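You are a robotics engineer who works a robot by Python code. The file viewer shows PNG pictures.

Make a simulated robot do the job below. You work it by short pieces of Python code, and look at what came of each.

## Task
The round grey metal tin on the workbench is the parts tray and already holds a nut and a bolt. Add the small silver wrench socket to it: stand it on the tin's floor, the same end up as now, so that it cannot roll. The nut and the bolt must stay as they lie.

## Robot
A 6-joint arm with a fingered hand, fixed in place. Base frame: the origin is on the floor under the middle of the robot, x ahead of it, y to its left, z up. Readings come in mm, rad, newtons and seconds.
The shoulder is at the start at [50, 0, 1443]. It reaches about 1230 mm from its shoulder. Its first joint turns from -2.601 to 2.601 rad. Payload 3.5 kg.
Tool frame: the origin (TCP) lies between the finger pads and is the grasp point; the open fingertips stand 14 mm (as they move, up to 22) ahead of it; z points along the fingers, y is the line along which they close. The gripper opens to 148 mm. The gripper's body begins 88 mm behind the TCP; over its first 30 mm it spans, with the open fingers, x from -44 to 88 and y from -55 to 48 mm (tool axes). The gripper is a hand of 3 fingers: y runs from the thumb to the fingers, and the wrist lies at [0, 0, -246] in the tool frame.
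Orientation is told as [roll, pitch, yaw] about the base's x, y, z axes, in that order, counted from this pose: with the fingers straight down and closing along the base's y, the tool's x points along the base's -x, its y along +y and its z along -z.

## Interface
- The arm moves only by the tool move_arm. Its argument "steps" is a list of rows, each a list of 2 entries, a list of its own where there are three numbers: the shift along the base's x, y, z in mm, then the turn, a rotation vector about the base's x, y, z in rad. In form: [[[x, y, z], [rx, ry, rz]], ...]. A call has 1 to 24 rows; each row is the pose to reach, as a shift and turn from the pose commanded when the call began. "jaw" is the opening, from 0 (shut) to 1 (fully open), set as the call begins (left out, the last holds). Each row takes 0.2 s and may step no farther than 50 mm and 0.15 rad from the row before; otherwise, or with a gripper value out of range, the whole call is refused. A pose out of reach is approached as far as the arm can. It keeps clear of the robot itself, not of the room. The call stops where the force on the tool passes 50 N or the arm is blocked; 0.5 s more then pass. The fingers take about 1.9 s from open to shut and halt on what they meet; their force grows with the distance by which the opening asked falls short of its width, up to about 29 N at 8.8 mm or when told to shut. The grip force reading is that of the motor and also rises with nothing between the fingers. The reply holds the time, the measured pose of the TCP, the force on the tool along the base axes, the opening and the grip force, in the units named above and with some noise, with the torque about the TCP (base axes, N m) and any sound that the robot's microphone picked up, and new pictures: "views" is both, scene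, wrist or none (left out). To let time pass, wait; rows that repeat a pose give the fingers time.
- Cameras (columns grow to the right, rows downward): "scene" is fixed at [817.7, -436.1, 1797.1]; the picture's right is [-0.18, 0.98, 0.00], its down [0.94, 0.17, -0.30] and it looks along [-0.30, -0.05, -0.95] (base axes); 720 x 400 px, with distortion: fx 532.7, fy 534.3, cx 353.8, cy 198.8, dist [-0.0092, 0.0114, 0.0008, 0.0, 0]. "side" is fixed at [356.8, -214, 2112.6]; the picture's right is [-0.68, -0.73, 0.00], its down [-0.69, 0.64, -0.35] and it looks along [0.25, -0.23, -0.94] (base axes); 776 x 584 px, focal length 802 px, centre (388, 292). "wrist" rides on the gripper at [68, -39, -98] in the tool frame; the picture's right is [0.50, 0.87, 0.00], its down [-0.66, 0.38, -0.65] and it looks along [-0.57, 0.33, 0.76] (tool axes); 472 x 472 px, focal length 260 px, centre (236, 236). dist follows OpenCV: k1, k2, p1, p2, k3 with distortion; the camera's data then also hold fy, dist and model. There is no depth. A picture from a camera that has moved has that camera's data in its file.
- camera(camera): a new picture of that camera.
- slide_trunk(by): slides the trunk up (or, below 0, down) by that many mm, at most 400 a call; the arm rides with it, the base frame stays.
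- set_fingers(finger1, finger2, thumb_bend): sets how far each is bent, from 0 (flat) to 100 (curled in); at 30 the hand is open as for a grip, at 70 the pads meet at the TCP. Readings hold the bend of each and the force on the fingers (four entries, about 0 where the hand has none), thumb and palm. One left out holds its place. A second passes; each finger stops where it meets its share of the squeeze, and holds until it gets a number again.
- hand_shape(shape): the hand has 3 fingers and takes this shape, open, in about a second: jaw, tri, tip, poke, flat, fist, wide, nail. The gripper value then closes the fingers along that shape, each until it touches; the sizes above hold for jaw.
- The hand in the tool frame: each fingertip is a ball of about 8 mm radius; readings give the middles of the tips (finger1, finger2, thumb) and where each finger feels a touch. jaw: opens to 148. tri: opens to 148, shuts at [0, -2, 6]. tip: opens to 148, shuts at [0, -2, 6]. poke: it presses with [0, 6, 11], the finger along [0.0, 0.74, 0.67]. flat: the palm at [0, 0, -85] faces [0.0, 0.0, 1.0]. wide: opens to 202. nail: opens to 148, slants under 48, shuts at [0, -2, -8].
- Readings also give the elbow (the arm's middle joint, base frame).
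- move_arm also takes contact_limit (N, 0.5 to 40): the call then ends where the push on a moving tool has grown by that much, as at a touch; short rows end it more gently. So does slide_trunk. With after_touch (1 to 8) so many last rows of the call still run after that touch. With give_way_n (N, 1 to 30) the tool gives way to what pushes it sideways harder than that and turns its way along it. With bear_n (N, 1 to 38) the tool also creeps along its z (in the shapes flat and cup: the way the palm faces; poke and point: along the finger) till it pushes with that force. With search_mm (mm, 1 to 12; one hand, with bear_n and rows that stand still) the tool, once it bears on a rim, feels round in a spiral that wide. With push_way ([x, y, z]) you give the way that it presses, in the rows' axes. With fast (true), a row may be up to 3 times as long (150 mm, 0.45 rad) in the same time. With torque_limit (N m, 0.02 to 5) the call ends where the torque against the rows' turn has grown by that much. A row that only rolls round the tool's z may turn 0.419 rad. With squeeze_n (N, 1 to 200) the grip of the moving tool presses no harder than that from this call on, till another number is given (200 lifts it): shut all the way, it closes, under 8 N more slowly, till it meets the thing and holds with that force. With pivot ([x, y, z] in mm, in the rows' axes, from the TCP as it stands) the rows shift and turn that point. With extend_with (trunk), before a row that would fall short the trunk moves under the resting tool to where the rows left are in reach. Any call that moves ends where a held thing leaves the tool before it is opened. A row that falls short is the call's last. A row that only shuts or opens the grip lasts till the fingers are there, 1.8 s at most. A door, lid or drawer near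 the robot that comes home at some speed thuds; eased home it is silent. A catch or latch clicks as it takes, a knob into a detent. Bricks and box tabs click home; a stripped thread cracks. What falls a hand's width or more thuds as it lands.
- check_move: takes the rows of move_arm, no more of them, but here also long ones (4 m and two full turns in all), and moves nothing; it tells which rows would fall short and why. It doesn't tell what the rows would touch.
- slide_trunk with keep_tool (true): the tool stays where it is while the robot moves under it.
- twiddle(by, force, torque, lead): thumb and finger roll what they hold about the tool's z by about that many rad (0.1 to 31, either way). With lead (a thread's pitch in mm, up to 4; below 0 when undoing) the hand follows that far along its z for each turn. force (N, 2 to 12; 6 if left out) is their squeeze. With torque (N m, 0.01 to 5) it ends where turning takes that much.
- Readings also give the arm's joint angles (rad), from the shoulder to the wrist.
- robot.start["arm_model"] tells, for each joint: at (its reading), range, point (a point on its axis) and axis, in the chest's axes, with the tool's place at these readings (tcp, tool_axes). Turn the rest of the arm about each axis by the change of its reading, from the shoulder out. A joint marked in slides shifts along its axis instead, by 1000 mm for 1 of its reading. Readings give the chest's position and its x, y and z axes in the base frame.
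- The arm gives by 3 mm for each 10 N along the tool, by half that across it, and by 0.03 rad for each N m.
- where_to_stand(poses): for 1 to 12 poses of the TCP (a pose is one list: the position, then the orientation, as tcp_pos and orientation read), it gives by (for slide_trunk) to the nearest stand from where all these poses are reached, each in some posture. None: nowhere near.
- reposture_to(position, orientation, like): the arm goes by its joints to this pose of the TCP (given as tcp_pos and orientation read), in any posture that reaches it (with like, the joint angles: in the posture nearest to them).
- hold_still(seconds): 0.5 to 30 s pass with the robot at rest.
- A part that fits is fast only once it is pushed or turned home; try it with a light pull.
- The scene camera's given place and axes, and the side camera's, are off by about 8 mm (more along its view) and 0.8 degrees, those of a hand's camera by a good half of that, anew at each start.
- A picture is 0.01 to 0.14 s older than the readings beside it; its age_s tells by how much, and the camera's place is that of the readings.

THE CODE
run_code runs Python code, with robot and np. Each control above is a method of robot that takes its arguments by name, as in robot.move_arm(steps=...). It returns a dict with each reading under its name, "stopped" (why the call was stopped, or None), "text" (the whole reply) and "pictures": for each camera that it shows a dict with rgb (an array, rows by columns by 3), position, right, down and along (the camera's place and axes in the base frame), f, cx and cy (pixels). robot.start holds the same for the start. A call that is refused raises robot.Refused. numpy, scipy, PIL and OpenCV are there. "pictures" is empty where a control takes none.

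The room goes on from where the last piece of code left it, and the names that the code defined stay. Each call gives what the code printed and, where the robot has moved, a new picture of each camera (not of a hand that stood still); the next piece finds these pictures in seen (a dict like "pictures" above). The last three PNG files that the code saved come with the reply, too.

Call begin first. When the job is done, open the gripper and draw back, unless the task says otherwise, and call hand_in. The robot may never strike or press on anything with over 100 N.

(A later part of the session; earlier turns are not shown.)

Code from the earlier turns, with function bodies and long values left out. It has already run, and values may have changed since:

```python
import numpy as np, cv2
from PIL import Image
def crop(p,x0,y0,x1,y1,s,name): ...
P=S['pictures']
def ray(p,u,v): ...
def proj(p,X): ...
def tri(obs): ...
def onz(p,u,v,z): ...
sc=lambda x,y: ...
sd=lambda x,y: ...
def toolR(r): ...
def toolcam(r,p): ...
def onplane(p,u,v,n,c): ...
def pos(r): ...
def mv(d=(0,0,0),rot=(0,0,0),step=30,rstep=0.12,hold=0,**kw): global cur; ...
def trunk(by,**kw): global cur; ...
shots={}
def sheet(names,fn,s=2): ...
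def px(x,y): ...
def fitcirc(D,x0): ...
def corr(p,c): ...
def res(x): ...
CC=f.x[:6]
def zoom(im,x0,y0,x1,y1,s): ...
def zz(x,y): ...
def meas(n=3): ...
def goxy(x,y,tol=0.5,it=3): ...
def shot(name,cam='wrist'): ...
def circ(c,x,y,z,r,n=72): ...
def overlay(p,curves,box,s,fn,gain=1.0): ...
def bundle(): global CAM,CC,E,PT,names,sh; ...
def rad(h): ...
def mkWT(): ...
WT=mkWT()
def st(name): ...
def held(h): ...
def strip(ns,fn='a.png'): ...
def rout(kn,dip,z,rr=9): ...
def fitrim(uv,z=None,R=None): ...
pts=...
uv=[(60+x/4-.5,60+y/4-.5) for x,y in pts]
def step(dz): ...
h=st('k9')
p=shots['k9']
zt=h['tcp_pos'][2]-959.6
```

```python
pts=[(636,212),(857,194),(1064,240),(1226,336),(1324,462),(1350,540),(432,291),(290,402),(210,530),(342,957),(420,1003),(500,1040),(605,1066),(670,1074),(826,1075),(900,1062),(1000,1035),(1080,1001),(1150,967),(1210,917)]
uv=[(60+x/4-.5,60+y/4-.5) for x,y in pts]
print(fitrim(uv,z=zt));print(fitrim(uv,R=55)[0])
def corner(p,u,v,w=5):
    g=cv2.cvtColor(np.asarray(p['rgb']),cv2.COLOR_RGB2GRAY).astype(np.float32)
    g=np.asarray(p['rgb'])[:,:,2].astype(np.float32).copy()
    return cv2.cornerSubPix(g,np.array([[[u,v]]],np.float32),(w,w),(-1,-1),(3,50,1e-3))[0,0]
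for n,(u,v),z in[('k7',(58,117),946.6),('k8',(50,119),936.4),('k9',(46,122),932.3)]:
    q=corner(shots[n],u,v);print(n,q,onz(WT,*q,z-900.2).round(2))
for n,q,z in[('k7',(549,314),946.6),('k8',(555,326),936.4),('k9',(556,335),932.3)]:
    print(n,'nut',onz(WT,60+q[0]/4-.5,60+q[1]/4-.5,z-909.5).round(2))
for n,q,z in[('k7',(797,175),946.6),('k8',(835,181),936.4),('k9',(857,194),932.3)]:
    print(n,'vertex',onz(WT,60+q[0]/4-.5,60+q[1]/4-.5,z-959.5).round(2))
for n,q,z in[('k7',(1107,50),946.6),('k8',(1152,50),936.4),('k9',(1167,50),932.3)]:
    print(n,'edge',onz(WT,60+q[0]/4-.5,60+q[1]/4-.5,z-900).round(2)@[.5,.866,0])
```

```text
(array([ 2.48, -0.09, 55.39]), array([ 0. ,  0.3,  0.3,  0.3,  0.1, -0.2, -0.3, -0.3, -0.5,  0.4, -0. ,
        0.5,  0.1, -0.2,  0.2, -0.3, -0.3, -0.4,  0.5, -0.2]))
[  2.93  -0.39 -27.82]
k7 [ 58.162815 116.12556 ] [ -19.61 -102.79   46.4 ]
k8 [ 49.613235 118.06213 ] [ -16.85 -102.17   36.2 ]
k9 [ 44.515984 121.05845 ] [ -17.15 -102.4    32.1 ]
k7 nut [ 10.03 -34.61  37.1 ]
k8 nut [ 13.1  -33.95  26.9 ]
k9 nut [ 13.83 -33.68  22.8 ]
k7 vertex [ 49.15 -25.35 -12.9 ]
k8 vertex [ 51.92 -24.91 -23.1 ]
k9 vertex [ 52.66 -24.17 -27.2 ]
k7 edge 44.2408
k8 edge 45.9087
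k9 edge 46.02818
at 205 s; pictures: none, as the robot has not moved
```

```python
def track(p,ref,u,v,w,s=12):
    up=4
    A=cv2.resize(cv2.cvtColor(np.asarray(ref['rgb']),cv2.COLOR_RGB2GRAY),None,fx=up,fy=up,interpolation=cv2.INTER_CUBIC)
    B=cv2.resize(cv2.cvtColor(np.asarray(p['rgb']),cv2.COLOR_RGB2GRAY),None,fx=up,fy=up,interpolation=cv2.INTER_CUBIC)
    x,y=int(round(u*up)),int(round(v*up));w*=up;s*=up
    m=cv2.matchTemplate(B[y-w-s:y+w+s,x-w-s:x+w+s],A[y-w:y+w,x-w:x+w],cv2.TM_CCOEFF_NORMED)
    _,mx,_,l=cv2.minMaxLoc(m);return u+(l[0]-s)/up,v+(l[1]-s)/up
def state(name,z):
    h=robot.hold_still(seconds=2);p=robot.camera(camera='wrist')['pictures']['wrist'];p['r']=h;shots[name]=p
    ref=shots['k9']
    card=onz(WT,*track(p,ref,44.5,121,14),z-900.2)[:2]-[-17.15,-102.4]
    nut=onz(WT,*track(p,ref,198.5,143.25,16),z-909.5)[:2]-[13.83,-33.68]
    vx=onz(WT,*track(p,ref,273.75,108,10),z-959.5)[:2]-[52.66,-24.17]
    print(name,h['tcp_pos'],'F',h['mean force'],'ff',h['finger forces'],rad(h)[0],'| card',card.round(2),'nut',nut.round(2),'vx',vx.round(2));return h
state('p0',932.3)
for i in range(2):
    mv((0.87,-0.5,0),hold=2,views='none');state('p%d'%(i+1),932.3)
```

```text
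p0 [668.6, -402.1, 932.3] F [0.25, -0.05, -0.05] ff [2.7, 3.2, 0.0, 0.0, 2.6, 0.0] [17.5 11.5 14.4] | card [ 0.02 -0.01] nut [0. 0.] vx [-0.05  0.04]
mv None [668.7, -402.1, 932.3] [0.0, 0.002, -0.006] F [-0.3, -0.5, 0.1] open 14.4
p1 [668.7, -402.1, 932.3] F [0.05, -0.16, -0.19] ff [2.3, 3.0, 0.0, 0.0, 3.0, 0.0] [17.2 11.5 15.5] | card [ 0.02 -0.01] nut [0. 0.] vx [-0.09 -0.02]
mv None [671.8, -403.6, 931.5] [0.0, 0.002, -0.006] F [0.2, 0.1, 0.3] open 14.5
p2 [671.8, -403.6, 931.5] F [-0.37, 0.27, -0.17] ff [2.6, 3.4, 0.0, 0.0, 3.2, 0.1] [17.2 11.5 15.5] | card [1.15 0.79] nut [0.98 0.73] vx [0.82 0.6 ]
at 213 s; pictures: scene, wrist, side
```

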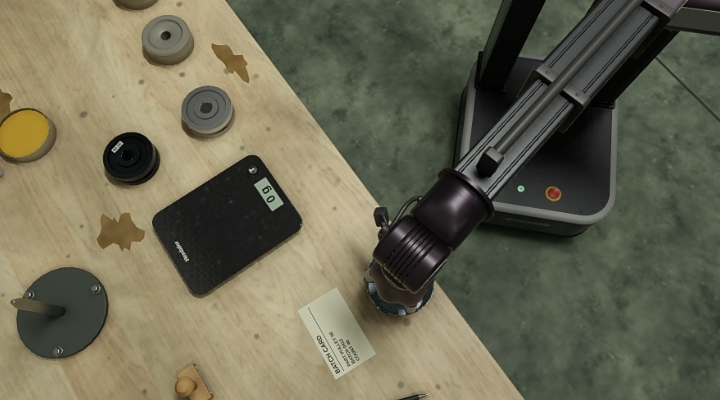

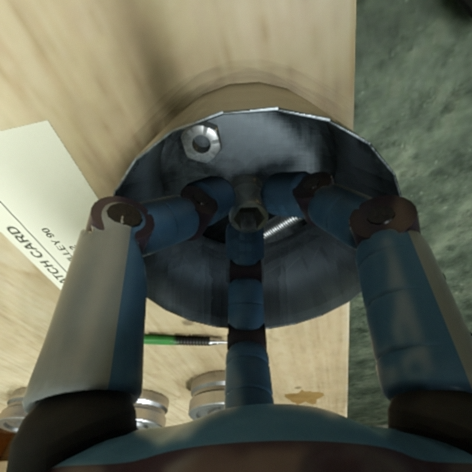

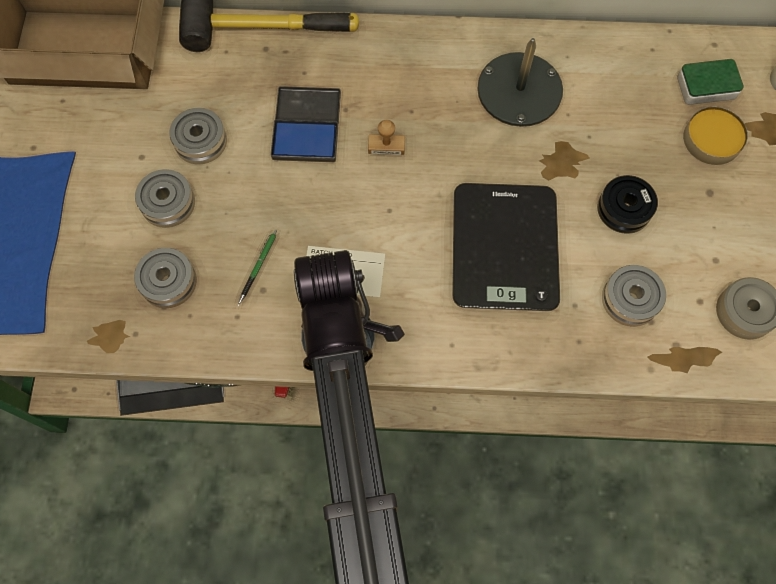

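```python
state('p2b',932.3)
mv((0.87,-0.5,0),hold=2,views='none');state('p3',932.3);state('p3b',932.3)
```

```text
p2b [671.8, -403.6, 931.5] F [-0.55, 0.4, -0.12] ff [2.6, 3.3, 0.1, 0.0, 3.4, 0.0] [17.2 12.1 15.5] | card [1.15 0.79] nut [0.98 0.73] vx [0.82 0.6 ]
mv None [672.7, -403.8, 931.6] [0.0, 0.002, -0.006] F [-0.2, -0.1, 0.3] open 14.4
p3 [672.7, -403.8, 931.6] F [-0.44, 0.46, -0.04] ff [2.7, 3.2, 0.1, 0.1, 3.2, 0.0] [16.9 12.1 15.5] | card [2.13 1.59] nut [0.98 0.73] vx [0.78 0.64]
p3b [672.7, -403.8, 931.6] F [-0.23, 0.18, 0.28] ff [2.8, 3.2, 0.1, 0.0, 3.5, 0.1] [16.9 12.1 15.5] | card [2.13 1.59] nut [0.98 0.73] vx [0.78 0.64]
at 220 s; pictures: scene, wrist, side
```

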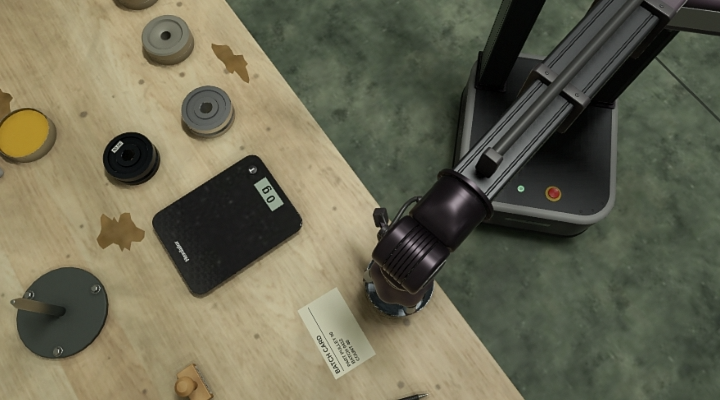

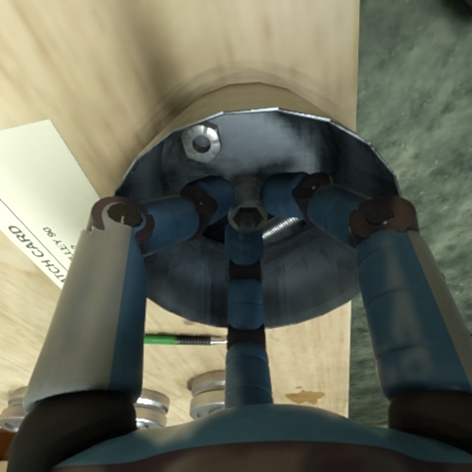

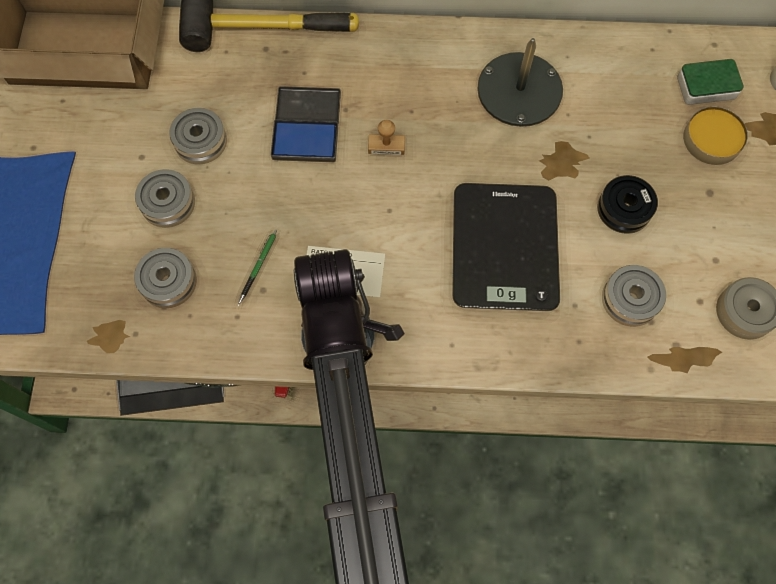

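```python
trunk(3)
state('p4',935.3)
h=st('p5');print(h['bend'],h['trunk travel left (down, up)'])
Image.fromarray(np.hstack([zoom((np.clip(np.asarray(shots[n]['rgb'])/255*g,0,1)**0.8*255).astype(np.uint8),210,160,280,250,8) for n,g in(('k0',1.3),('k5',1.3),('p5',2.4))])).save('a.png')
```

```text
trunk None [673.0, -403.7, 934.2] [0.0, 0.002, -0.006] F [1.0, -0.5, -0.6]
p4 [673.0, -403.7, 934.3] F [-0.02, -0.01, -0.26] ff [2.9, 2.6, 0.0, 0.0, 3.1, 0.1] [17.4 12.1 14.9] | card [2.4  1.77] nut [1.06 0.77] vx [0.98 0.7 ]
p5 14.6 (array([16.4, 12.1, 14.9]), array([5.4, 6. , 4.4])) [2.6, 2.7, 0.0, 0.0, 3.0, 0.0] [[8.5, 4.6, 5.1], [-4.9, 2.9, 6.1], [0.4, -7.6, 6.5]] [ 673.  -403.7  934.3] [0.07, -0.06, 0.05]
[65.0, 68.0, 66.0] [-696.0, 274.0]
at 224 s; pictures: scene, wrist, side, a.png
```

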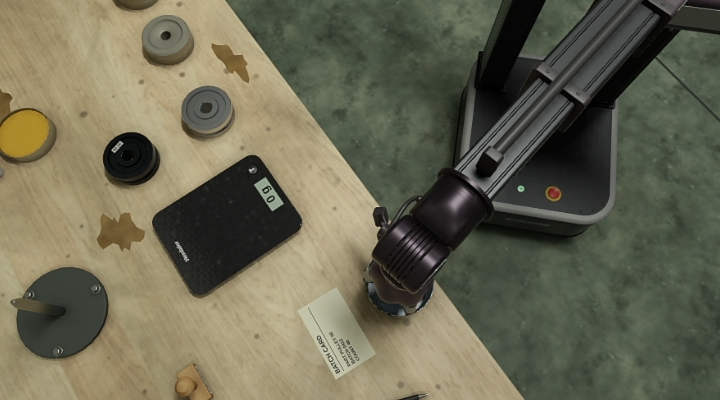

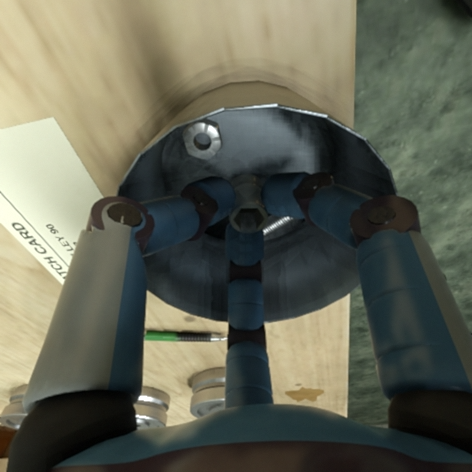

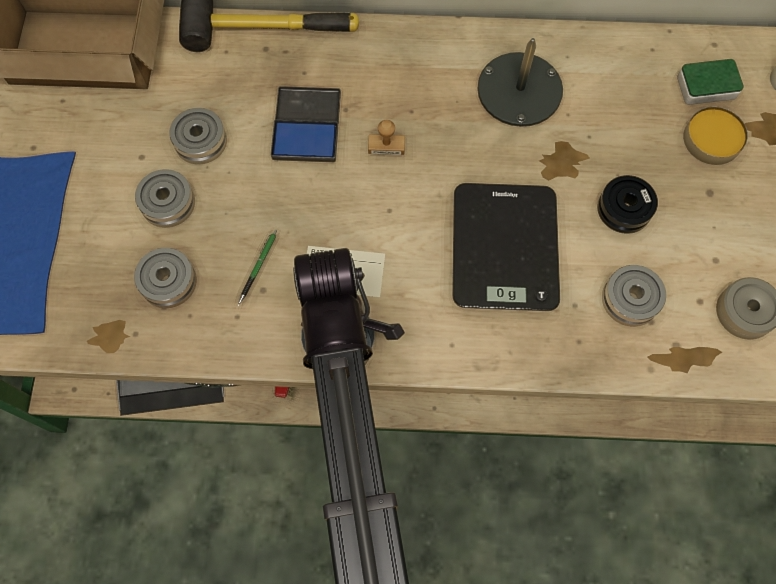

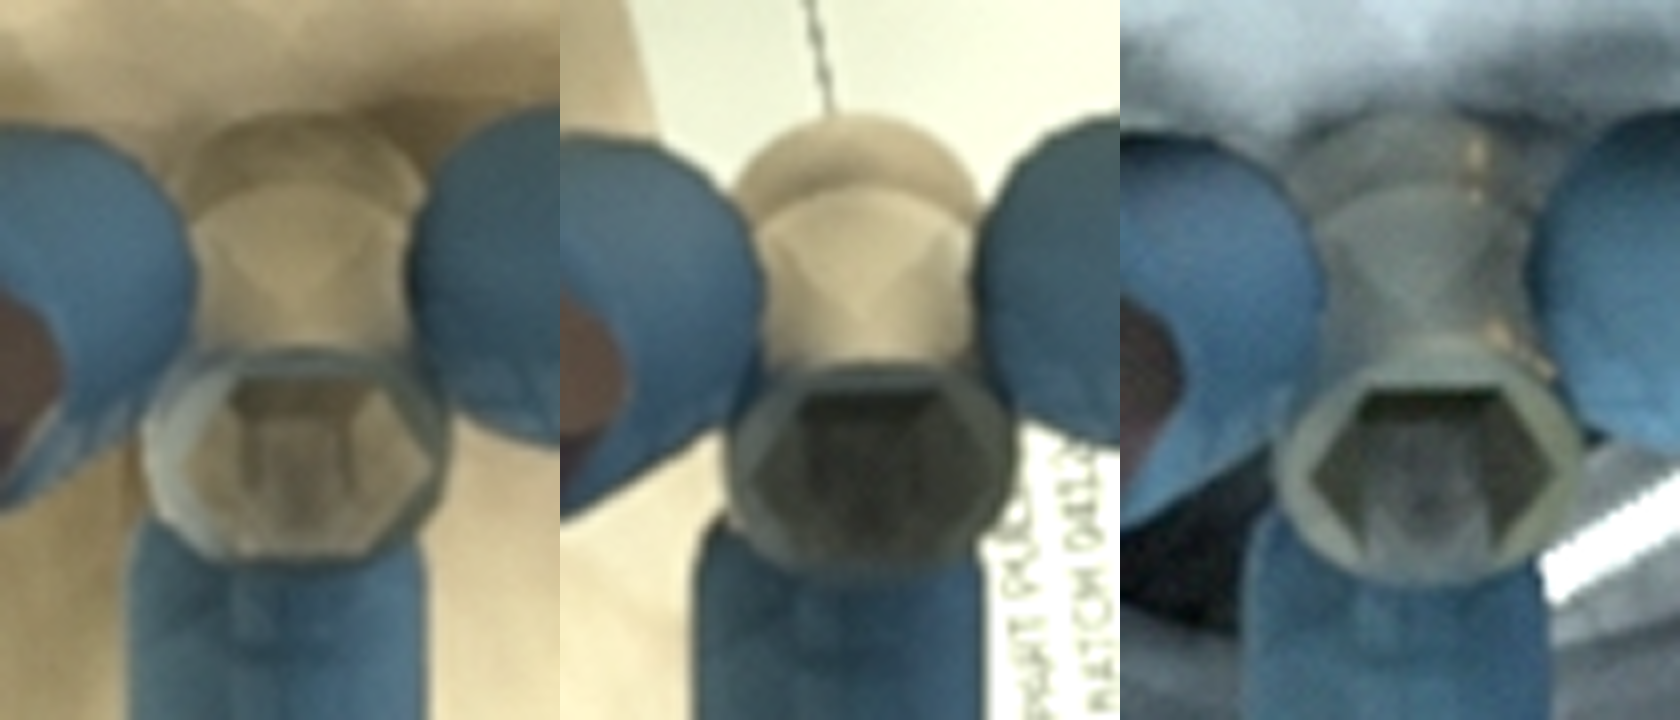

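```python
r=robot.set_fingers(finger1=64,finger2=67,thumb_bend=65);print(r['text'])
state('p6',935.3)
Image.fromarray(np.hstack([zoom((np.clip(np.asarray(shots[n]['rgb'])/255*g,0,1)**0.8*255).astype(np.uint8),200,150,290,250,8) for n,g in(('p5',2.4),('p6',2.4))])).save('a.png')
```

```text
time: 224.4
tcp_pos: [673.0, -403.7, 934.3]
orientation: [0.0, 0.002, -0.006]
force: [-0.1, -1.0, -0.4]
mean force: [-0.27, 0.27, -0.38]
wrist_torque: [-0.01, 0.0, 0.02]
opening: 16.1
grasp_force: 0.8
shape: fingers
bend: [64.0, 67.0, 65.0]
finger forces: [0.2, 0.0, 0.1, 0.0, 0.1, 0.0]
fingertips: [[15.9, 10.5, 6.0], [-10.4, 6.1, 6.0], [0.1, -17.4, 5.8]]
joint angles: [0.576, 0.0, 0.15, 0.15, 0.0, -1.573, -2.142]
elbow: [585.8, -348.9, 1179.1]
trunk travel left (down, up): [-696.0, 274.0]
chest position: [0.0, 0.1, 1181.9]
chest axes: [[1.0, 0.0, 0.0], [0.0, 1.0, 0.0], [0.0, 0.0, 1.0]]
p6 [673.0, -403.7, 934.3] F [-0.07, 0.03, 0.18] ff [0.2, 0.1, 0.0, 0.0, 0.1, 0.0] [19.1 12.1 17.4] | card [2.34 1.88] nut [1.06 0.77] vx [0.93 0.74]
at 226 s; pictures: scene, wrist, side, a.png
```

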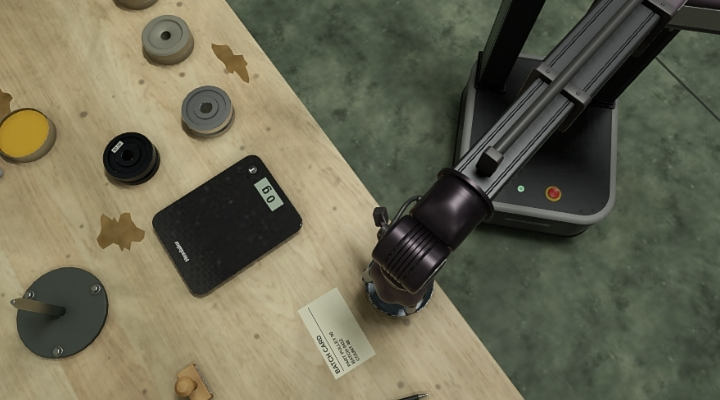

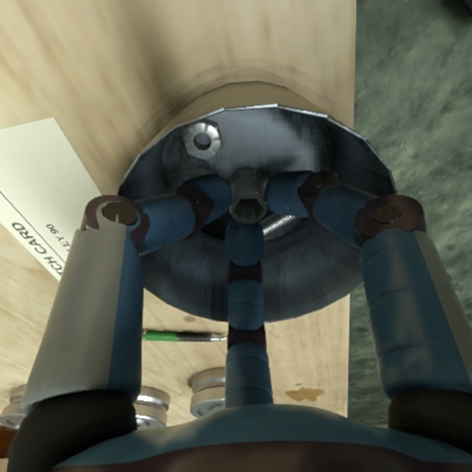

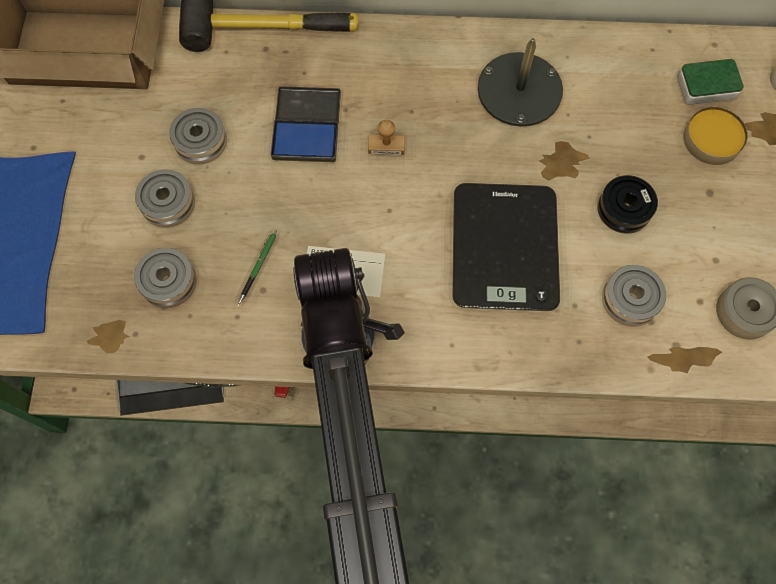

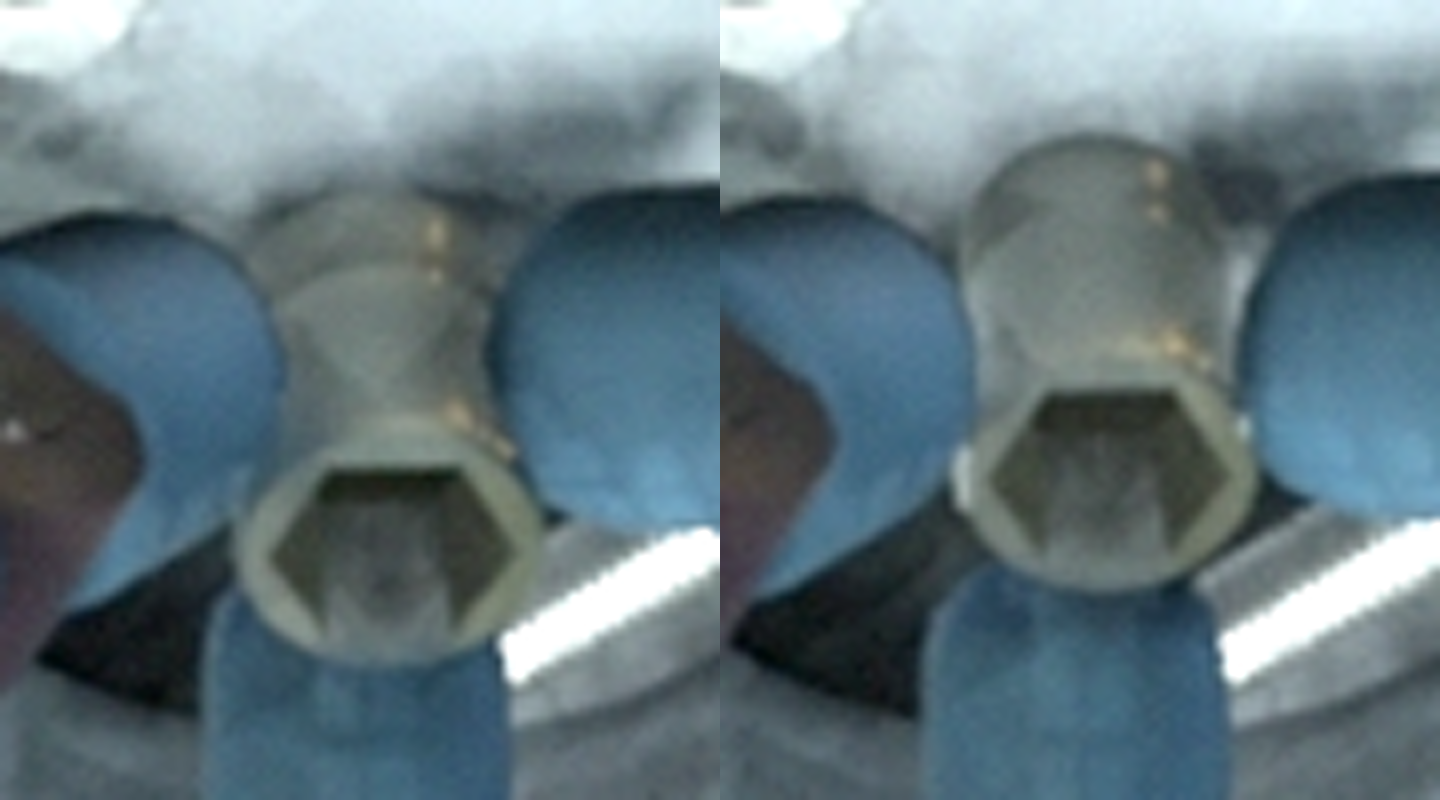

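```python
trunk(3,contact_limit=2);state('p7',938.3)
trunk(5,contact_limit=2);h=st('p8')
Image.fromarray(np.hstack([zoom((np.clip(np.asarray(shots[n]['rgb'])/255*g,0,1)**0.8*255).astype(np.uint8),200,140,290,250,6) for n,g in(('p6',2.4),('p7',2.4),('p8',2.4))])).save('a.png')
```

```text
trunk None [670.8, -403.1, 937.8] [0.0, 0.002, -0.006] F [0.4, 0.3, 0.1]
p7 [670.8, -403.1, 937.8] F [0.12, -0.03, 0.01] ff [0.2, 0.2, 0.1, 0.0, 0.1, 0.0] [19.1 12.9 17.4] | card [2.36 1.8 ] nut [0.9  0.79] vx [0.89 0.78]
trunk None [671.3, -403.9, 944.3] [0.0, 0.002, -0.006] F [-0.7, 0.7, 0.6]
p8 17.0 (array([19.1, 12.4, 17.4]), array([5.4, 5.2, 5.8])) [0.1, 0.0, 0.0, 0.0, 0.0, 0.0] None [ 671.3 -403.9  944.3] [0.21, 0.06, -0.08]
at 231 s; pictures: scene, wrist, side, a.png
```

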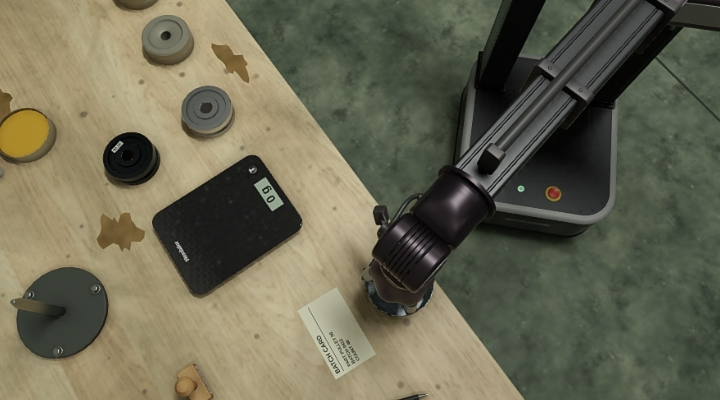

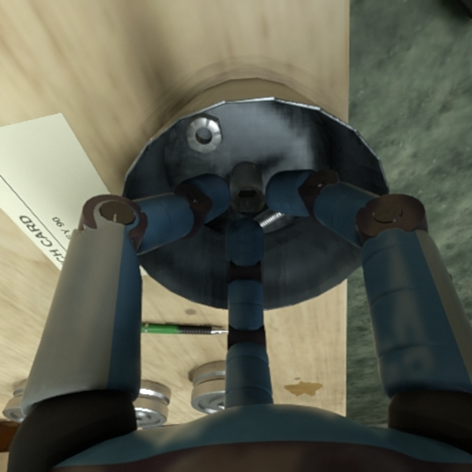

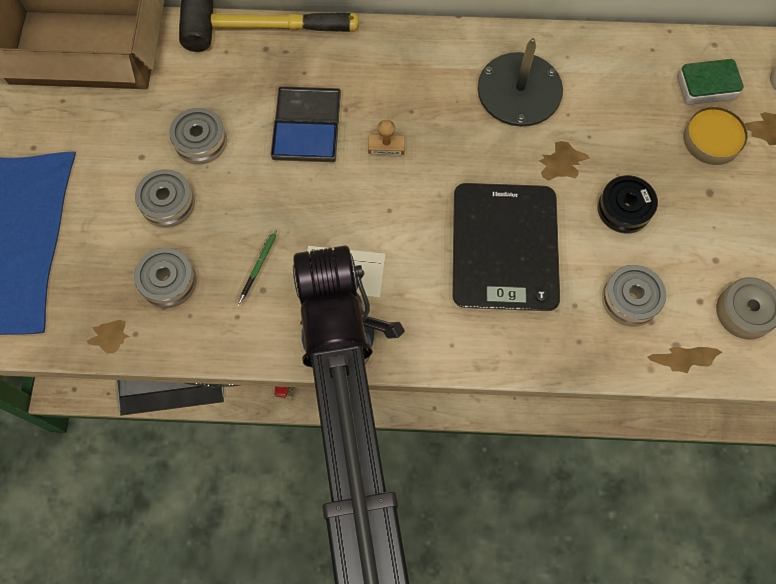

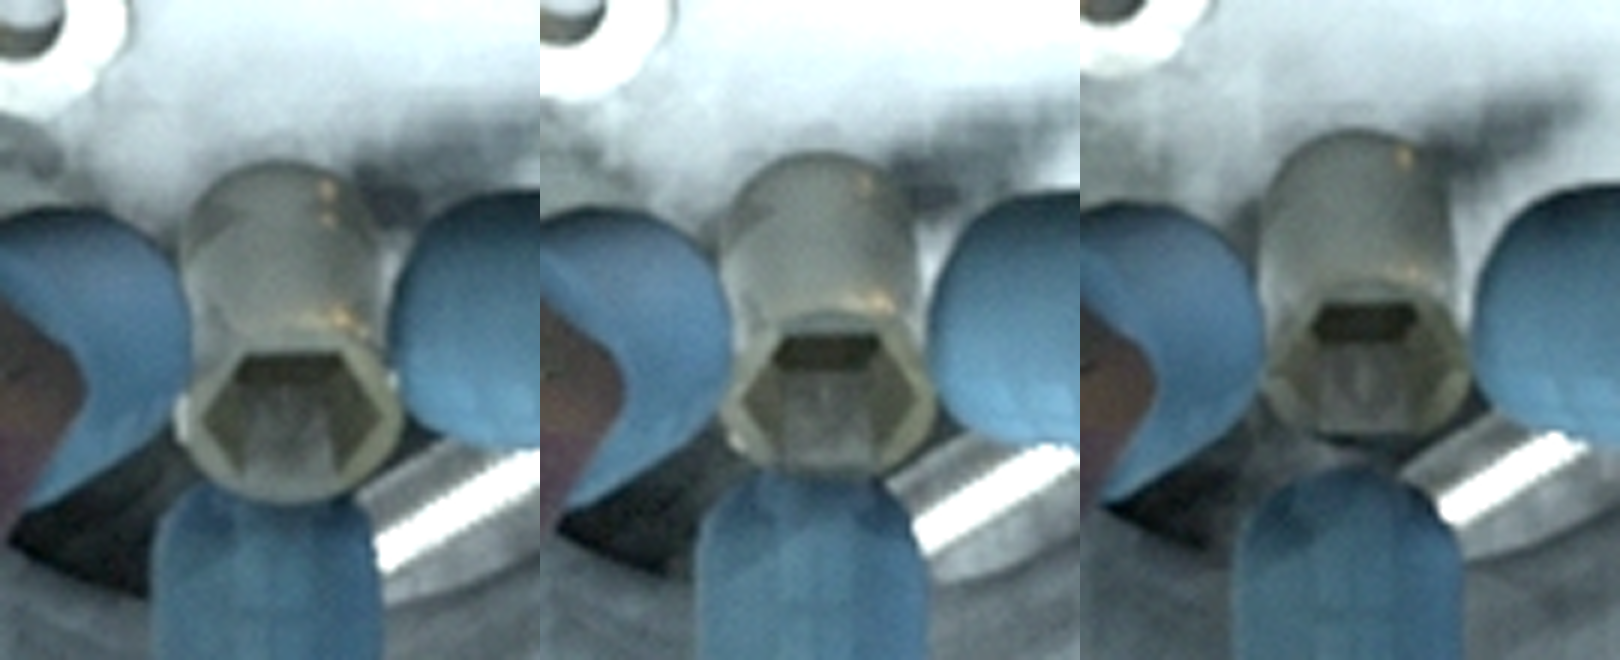

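```python
trunk(72,contact_limit=4)
mv(jaw=1.0,squeeze_n=200,hold=10,views='none')
p=shot('f1');c=corr(p,CC)
trunk(150)
mv((-165,15,0),views='none')
robot.hold_still(seconds=2)
fs=robot.camera(camera='scene')['pictures']['scene'];fd=robot.camera(camera='side')['pictures']['side']
Image.fromarray(np.hstack([zoom(np.asarray(shots[n]['rgb']),130,30,360,250,4) for n in('t2','f1')])).save('a.png')
Image.fromarray(np.vstack([np.hstack([zoom(np.asarray(q['rgb']),350,235,450,330,7) for q in(P['scene'],fs)]),np.hstack([zoom(np.asarray(q['rgb']),290,290,390,385,7) for q in(P['side'],fd)])])).save('b.png')
for nm,(u,v),w in[('nut',(379,275),7),('bolt',(414,293),17)]:
    print(nm,np.array(track(fs,P['scene'],u,v,w,5))-[u,v])
```

```text
trunk None [671.7, -404.0, 1013.1] [0.0, 0.002, -0.006] F [0.5, -0.5, 0.2]
mv None [671.8, -404.0, 1013.1] [0.0, 0.002, -0.006] F [-0.2, 0.2, 0.0] open 148.0
trunk None [671.5, -402.6, 1162.5] [0.0, 0.002, -0.006] F [0.1, 0.1, -0.5]
mv None [506.7, -389.3, 1165.9] [-0.001, -0.002, -0.003] F [-0.3, -0.2, 0.3] open 148.0
nut [-0.25  0.  ]
bolt [-0.5   0.25]
at 247 s; pictures: scene, wrist, side, a.png, b.png
```

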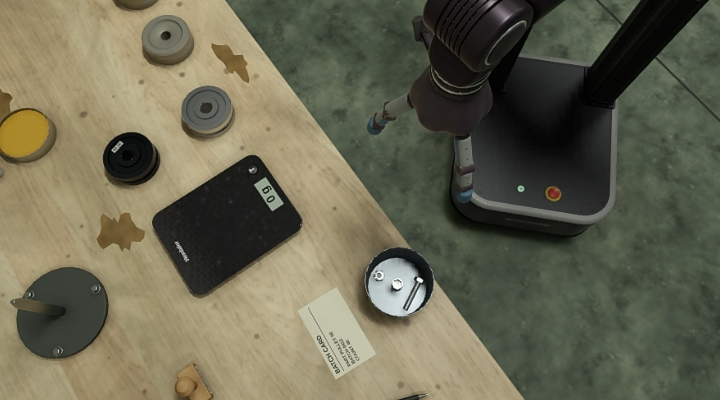

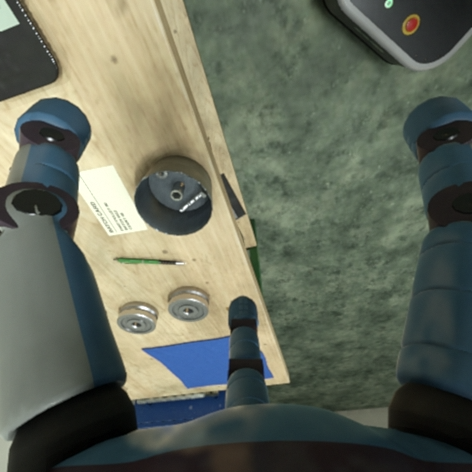

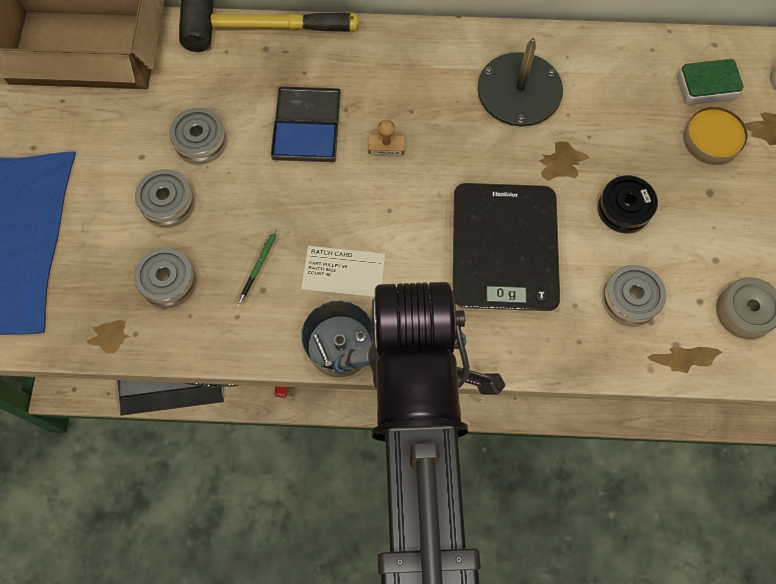

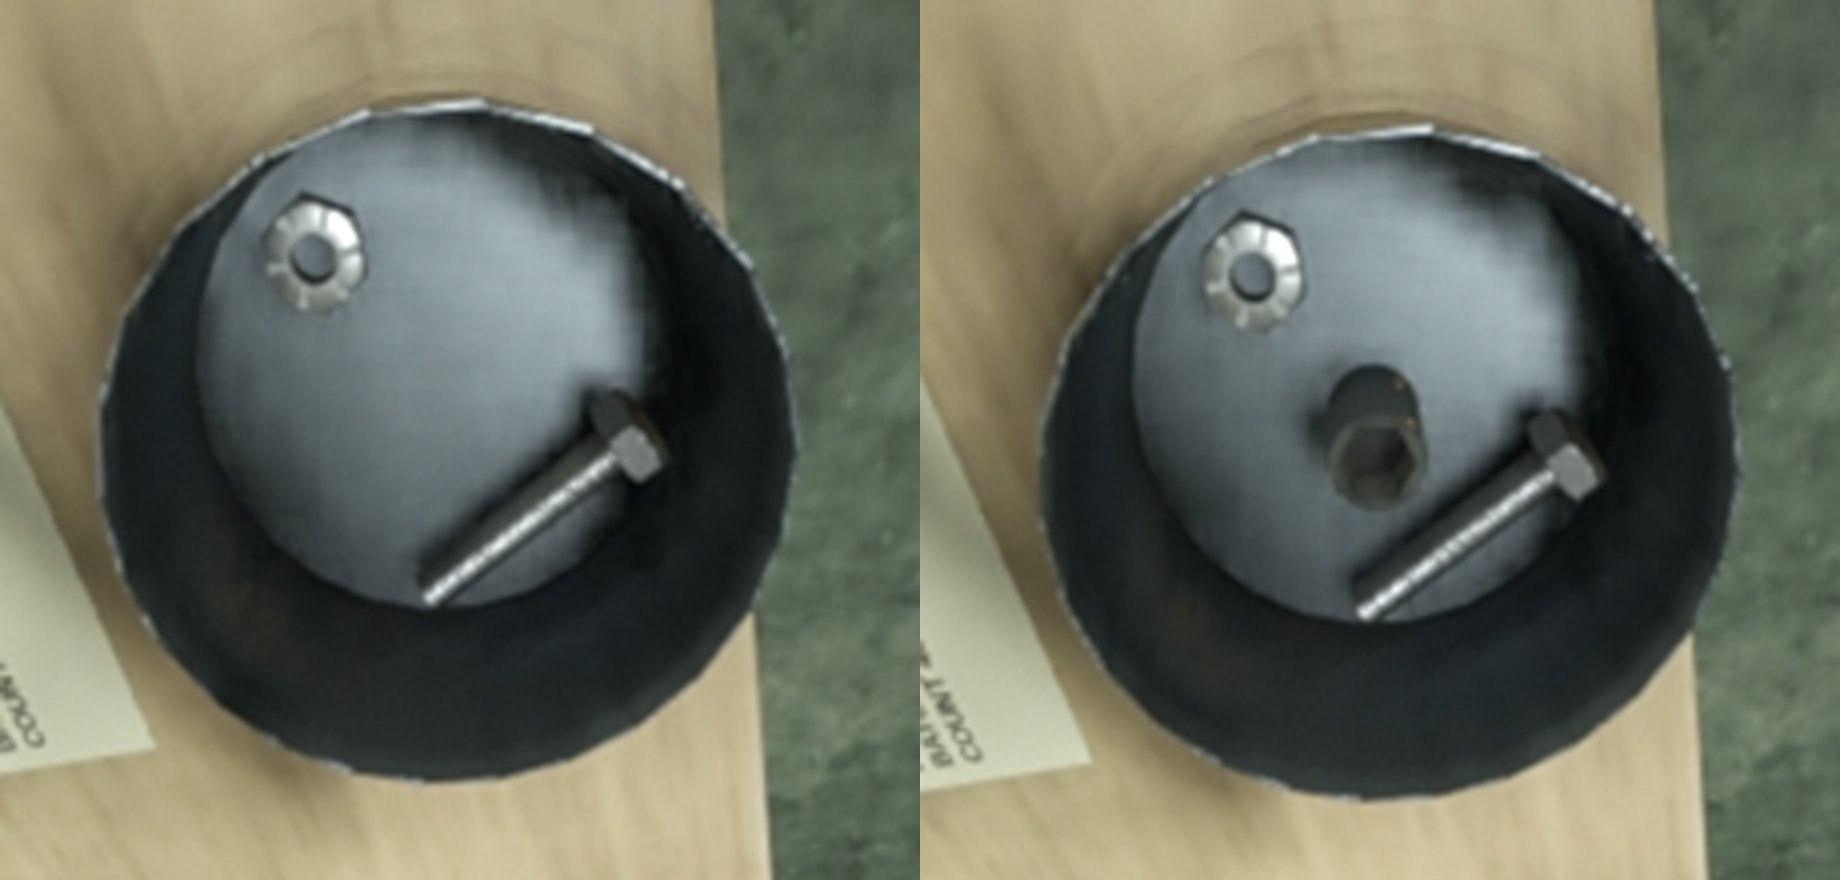

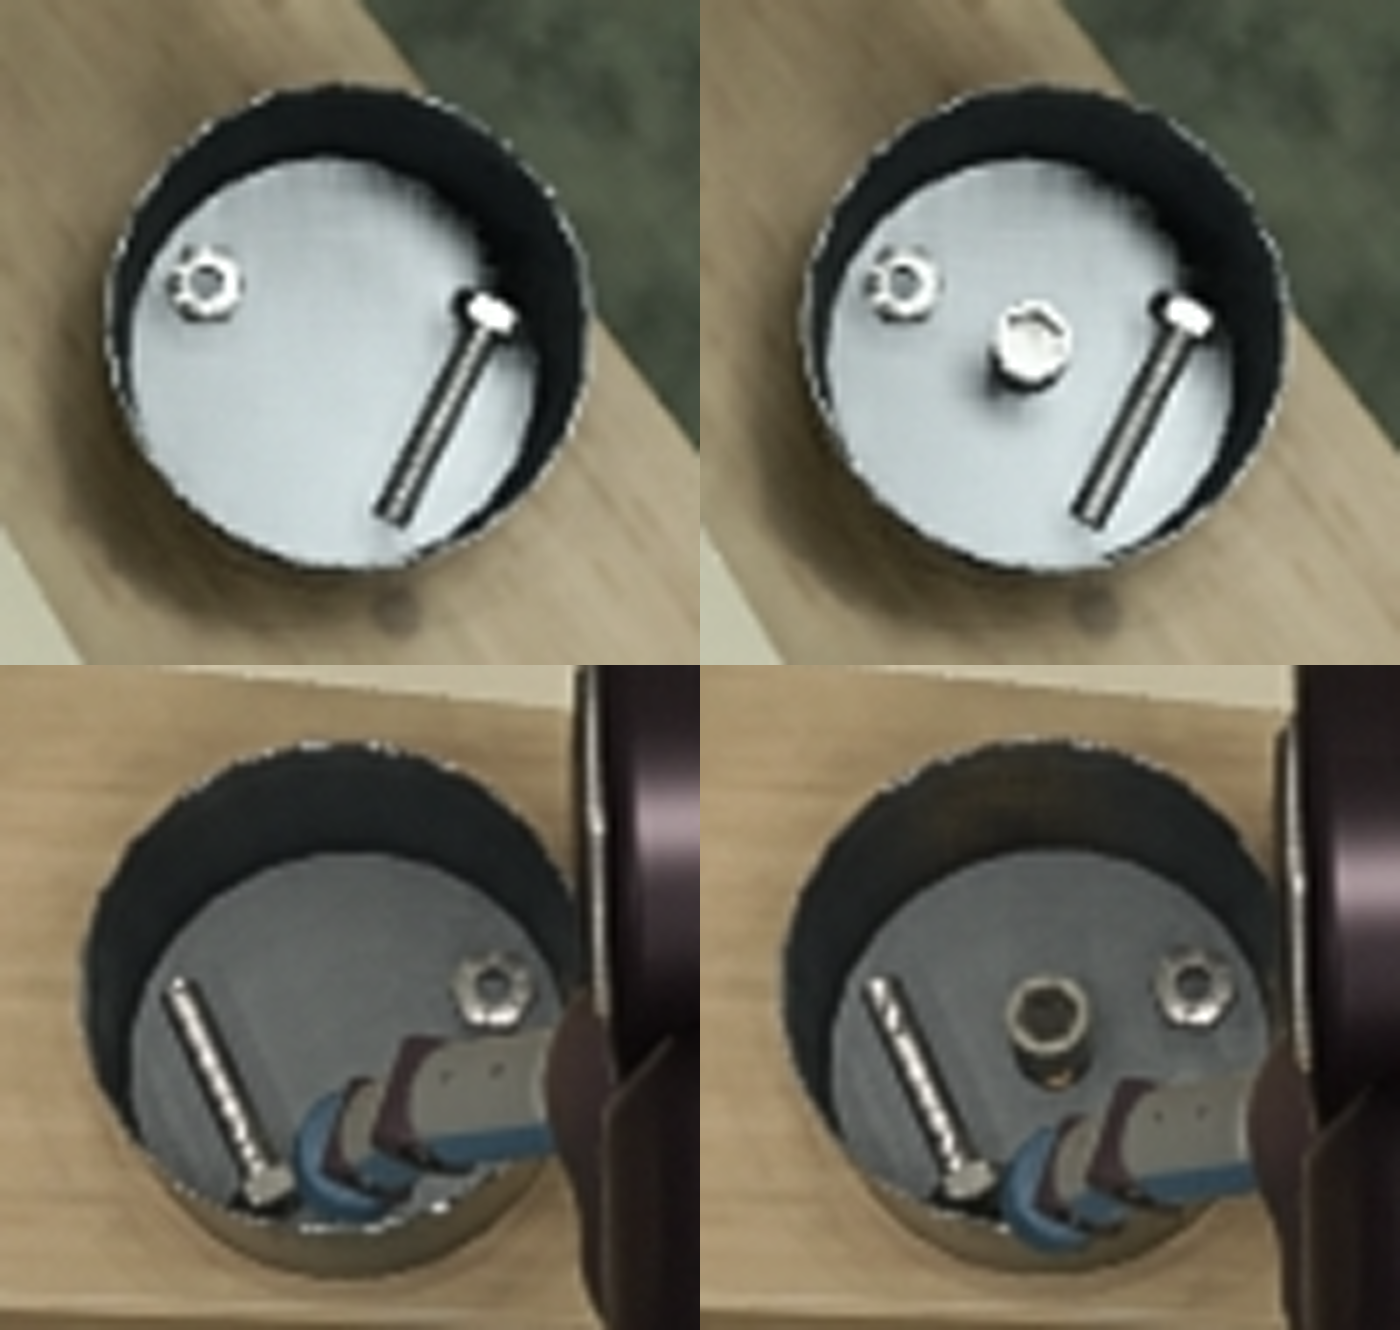

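Request:
hand_in()

```text
Handed in.
```

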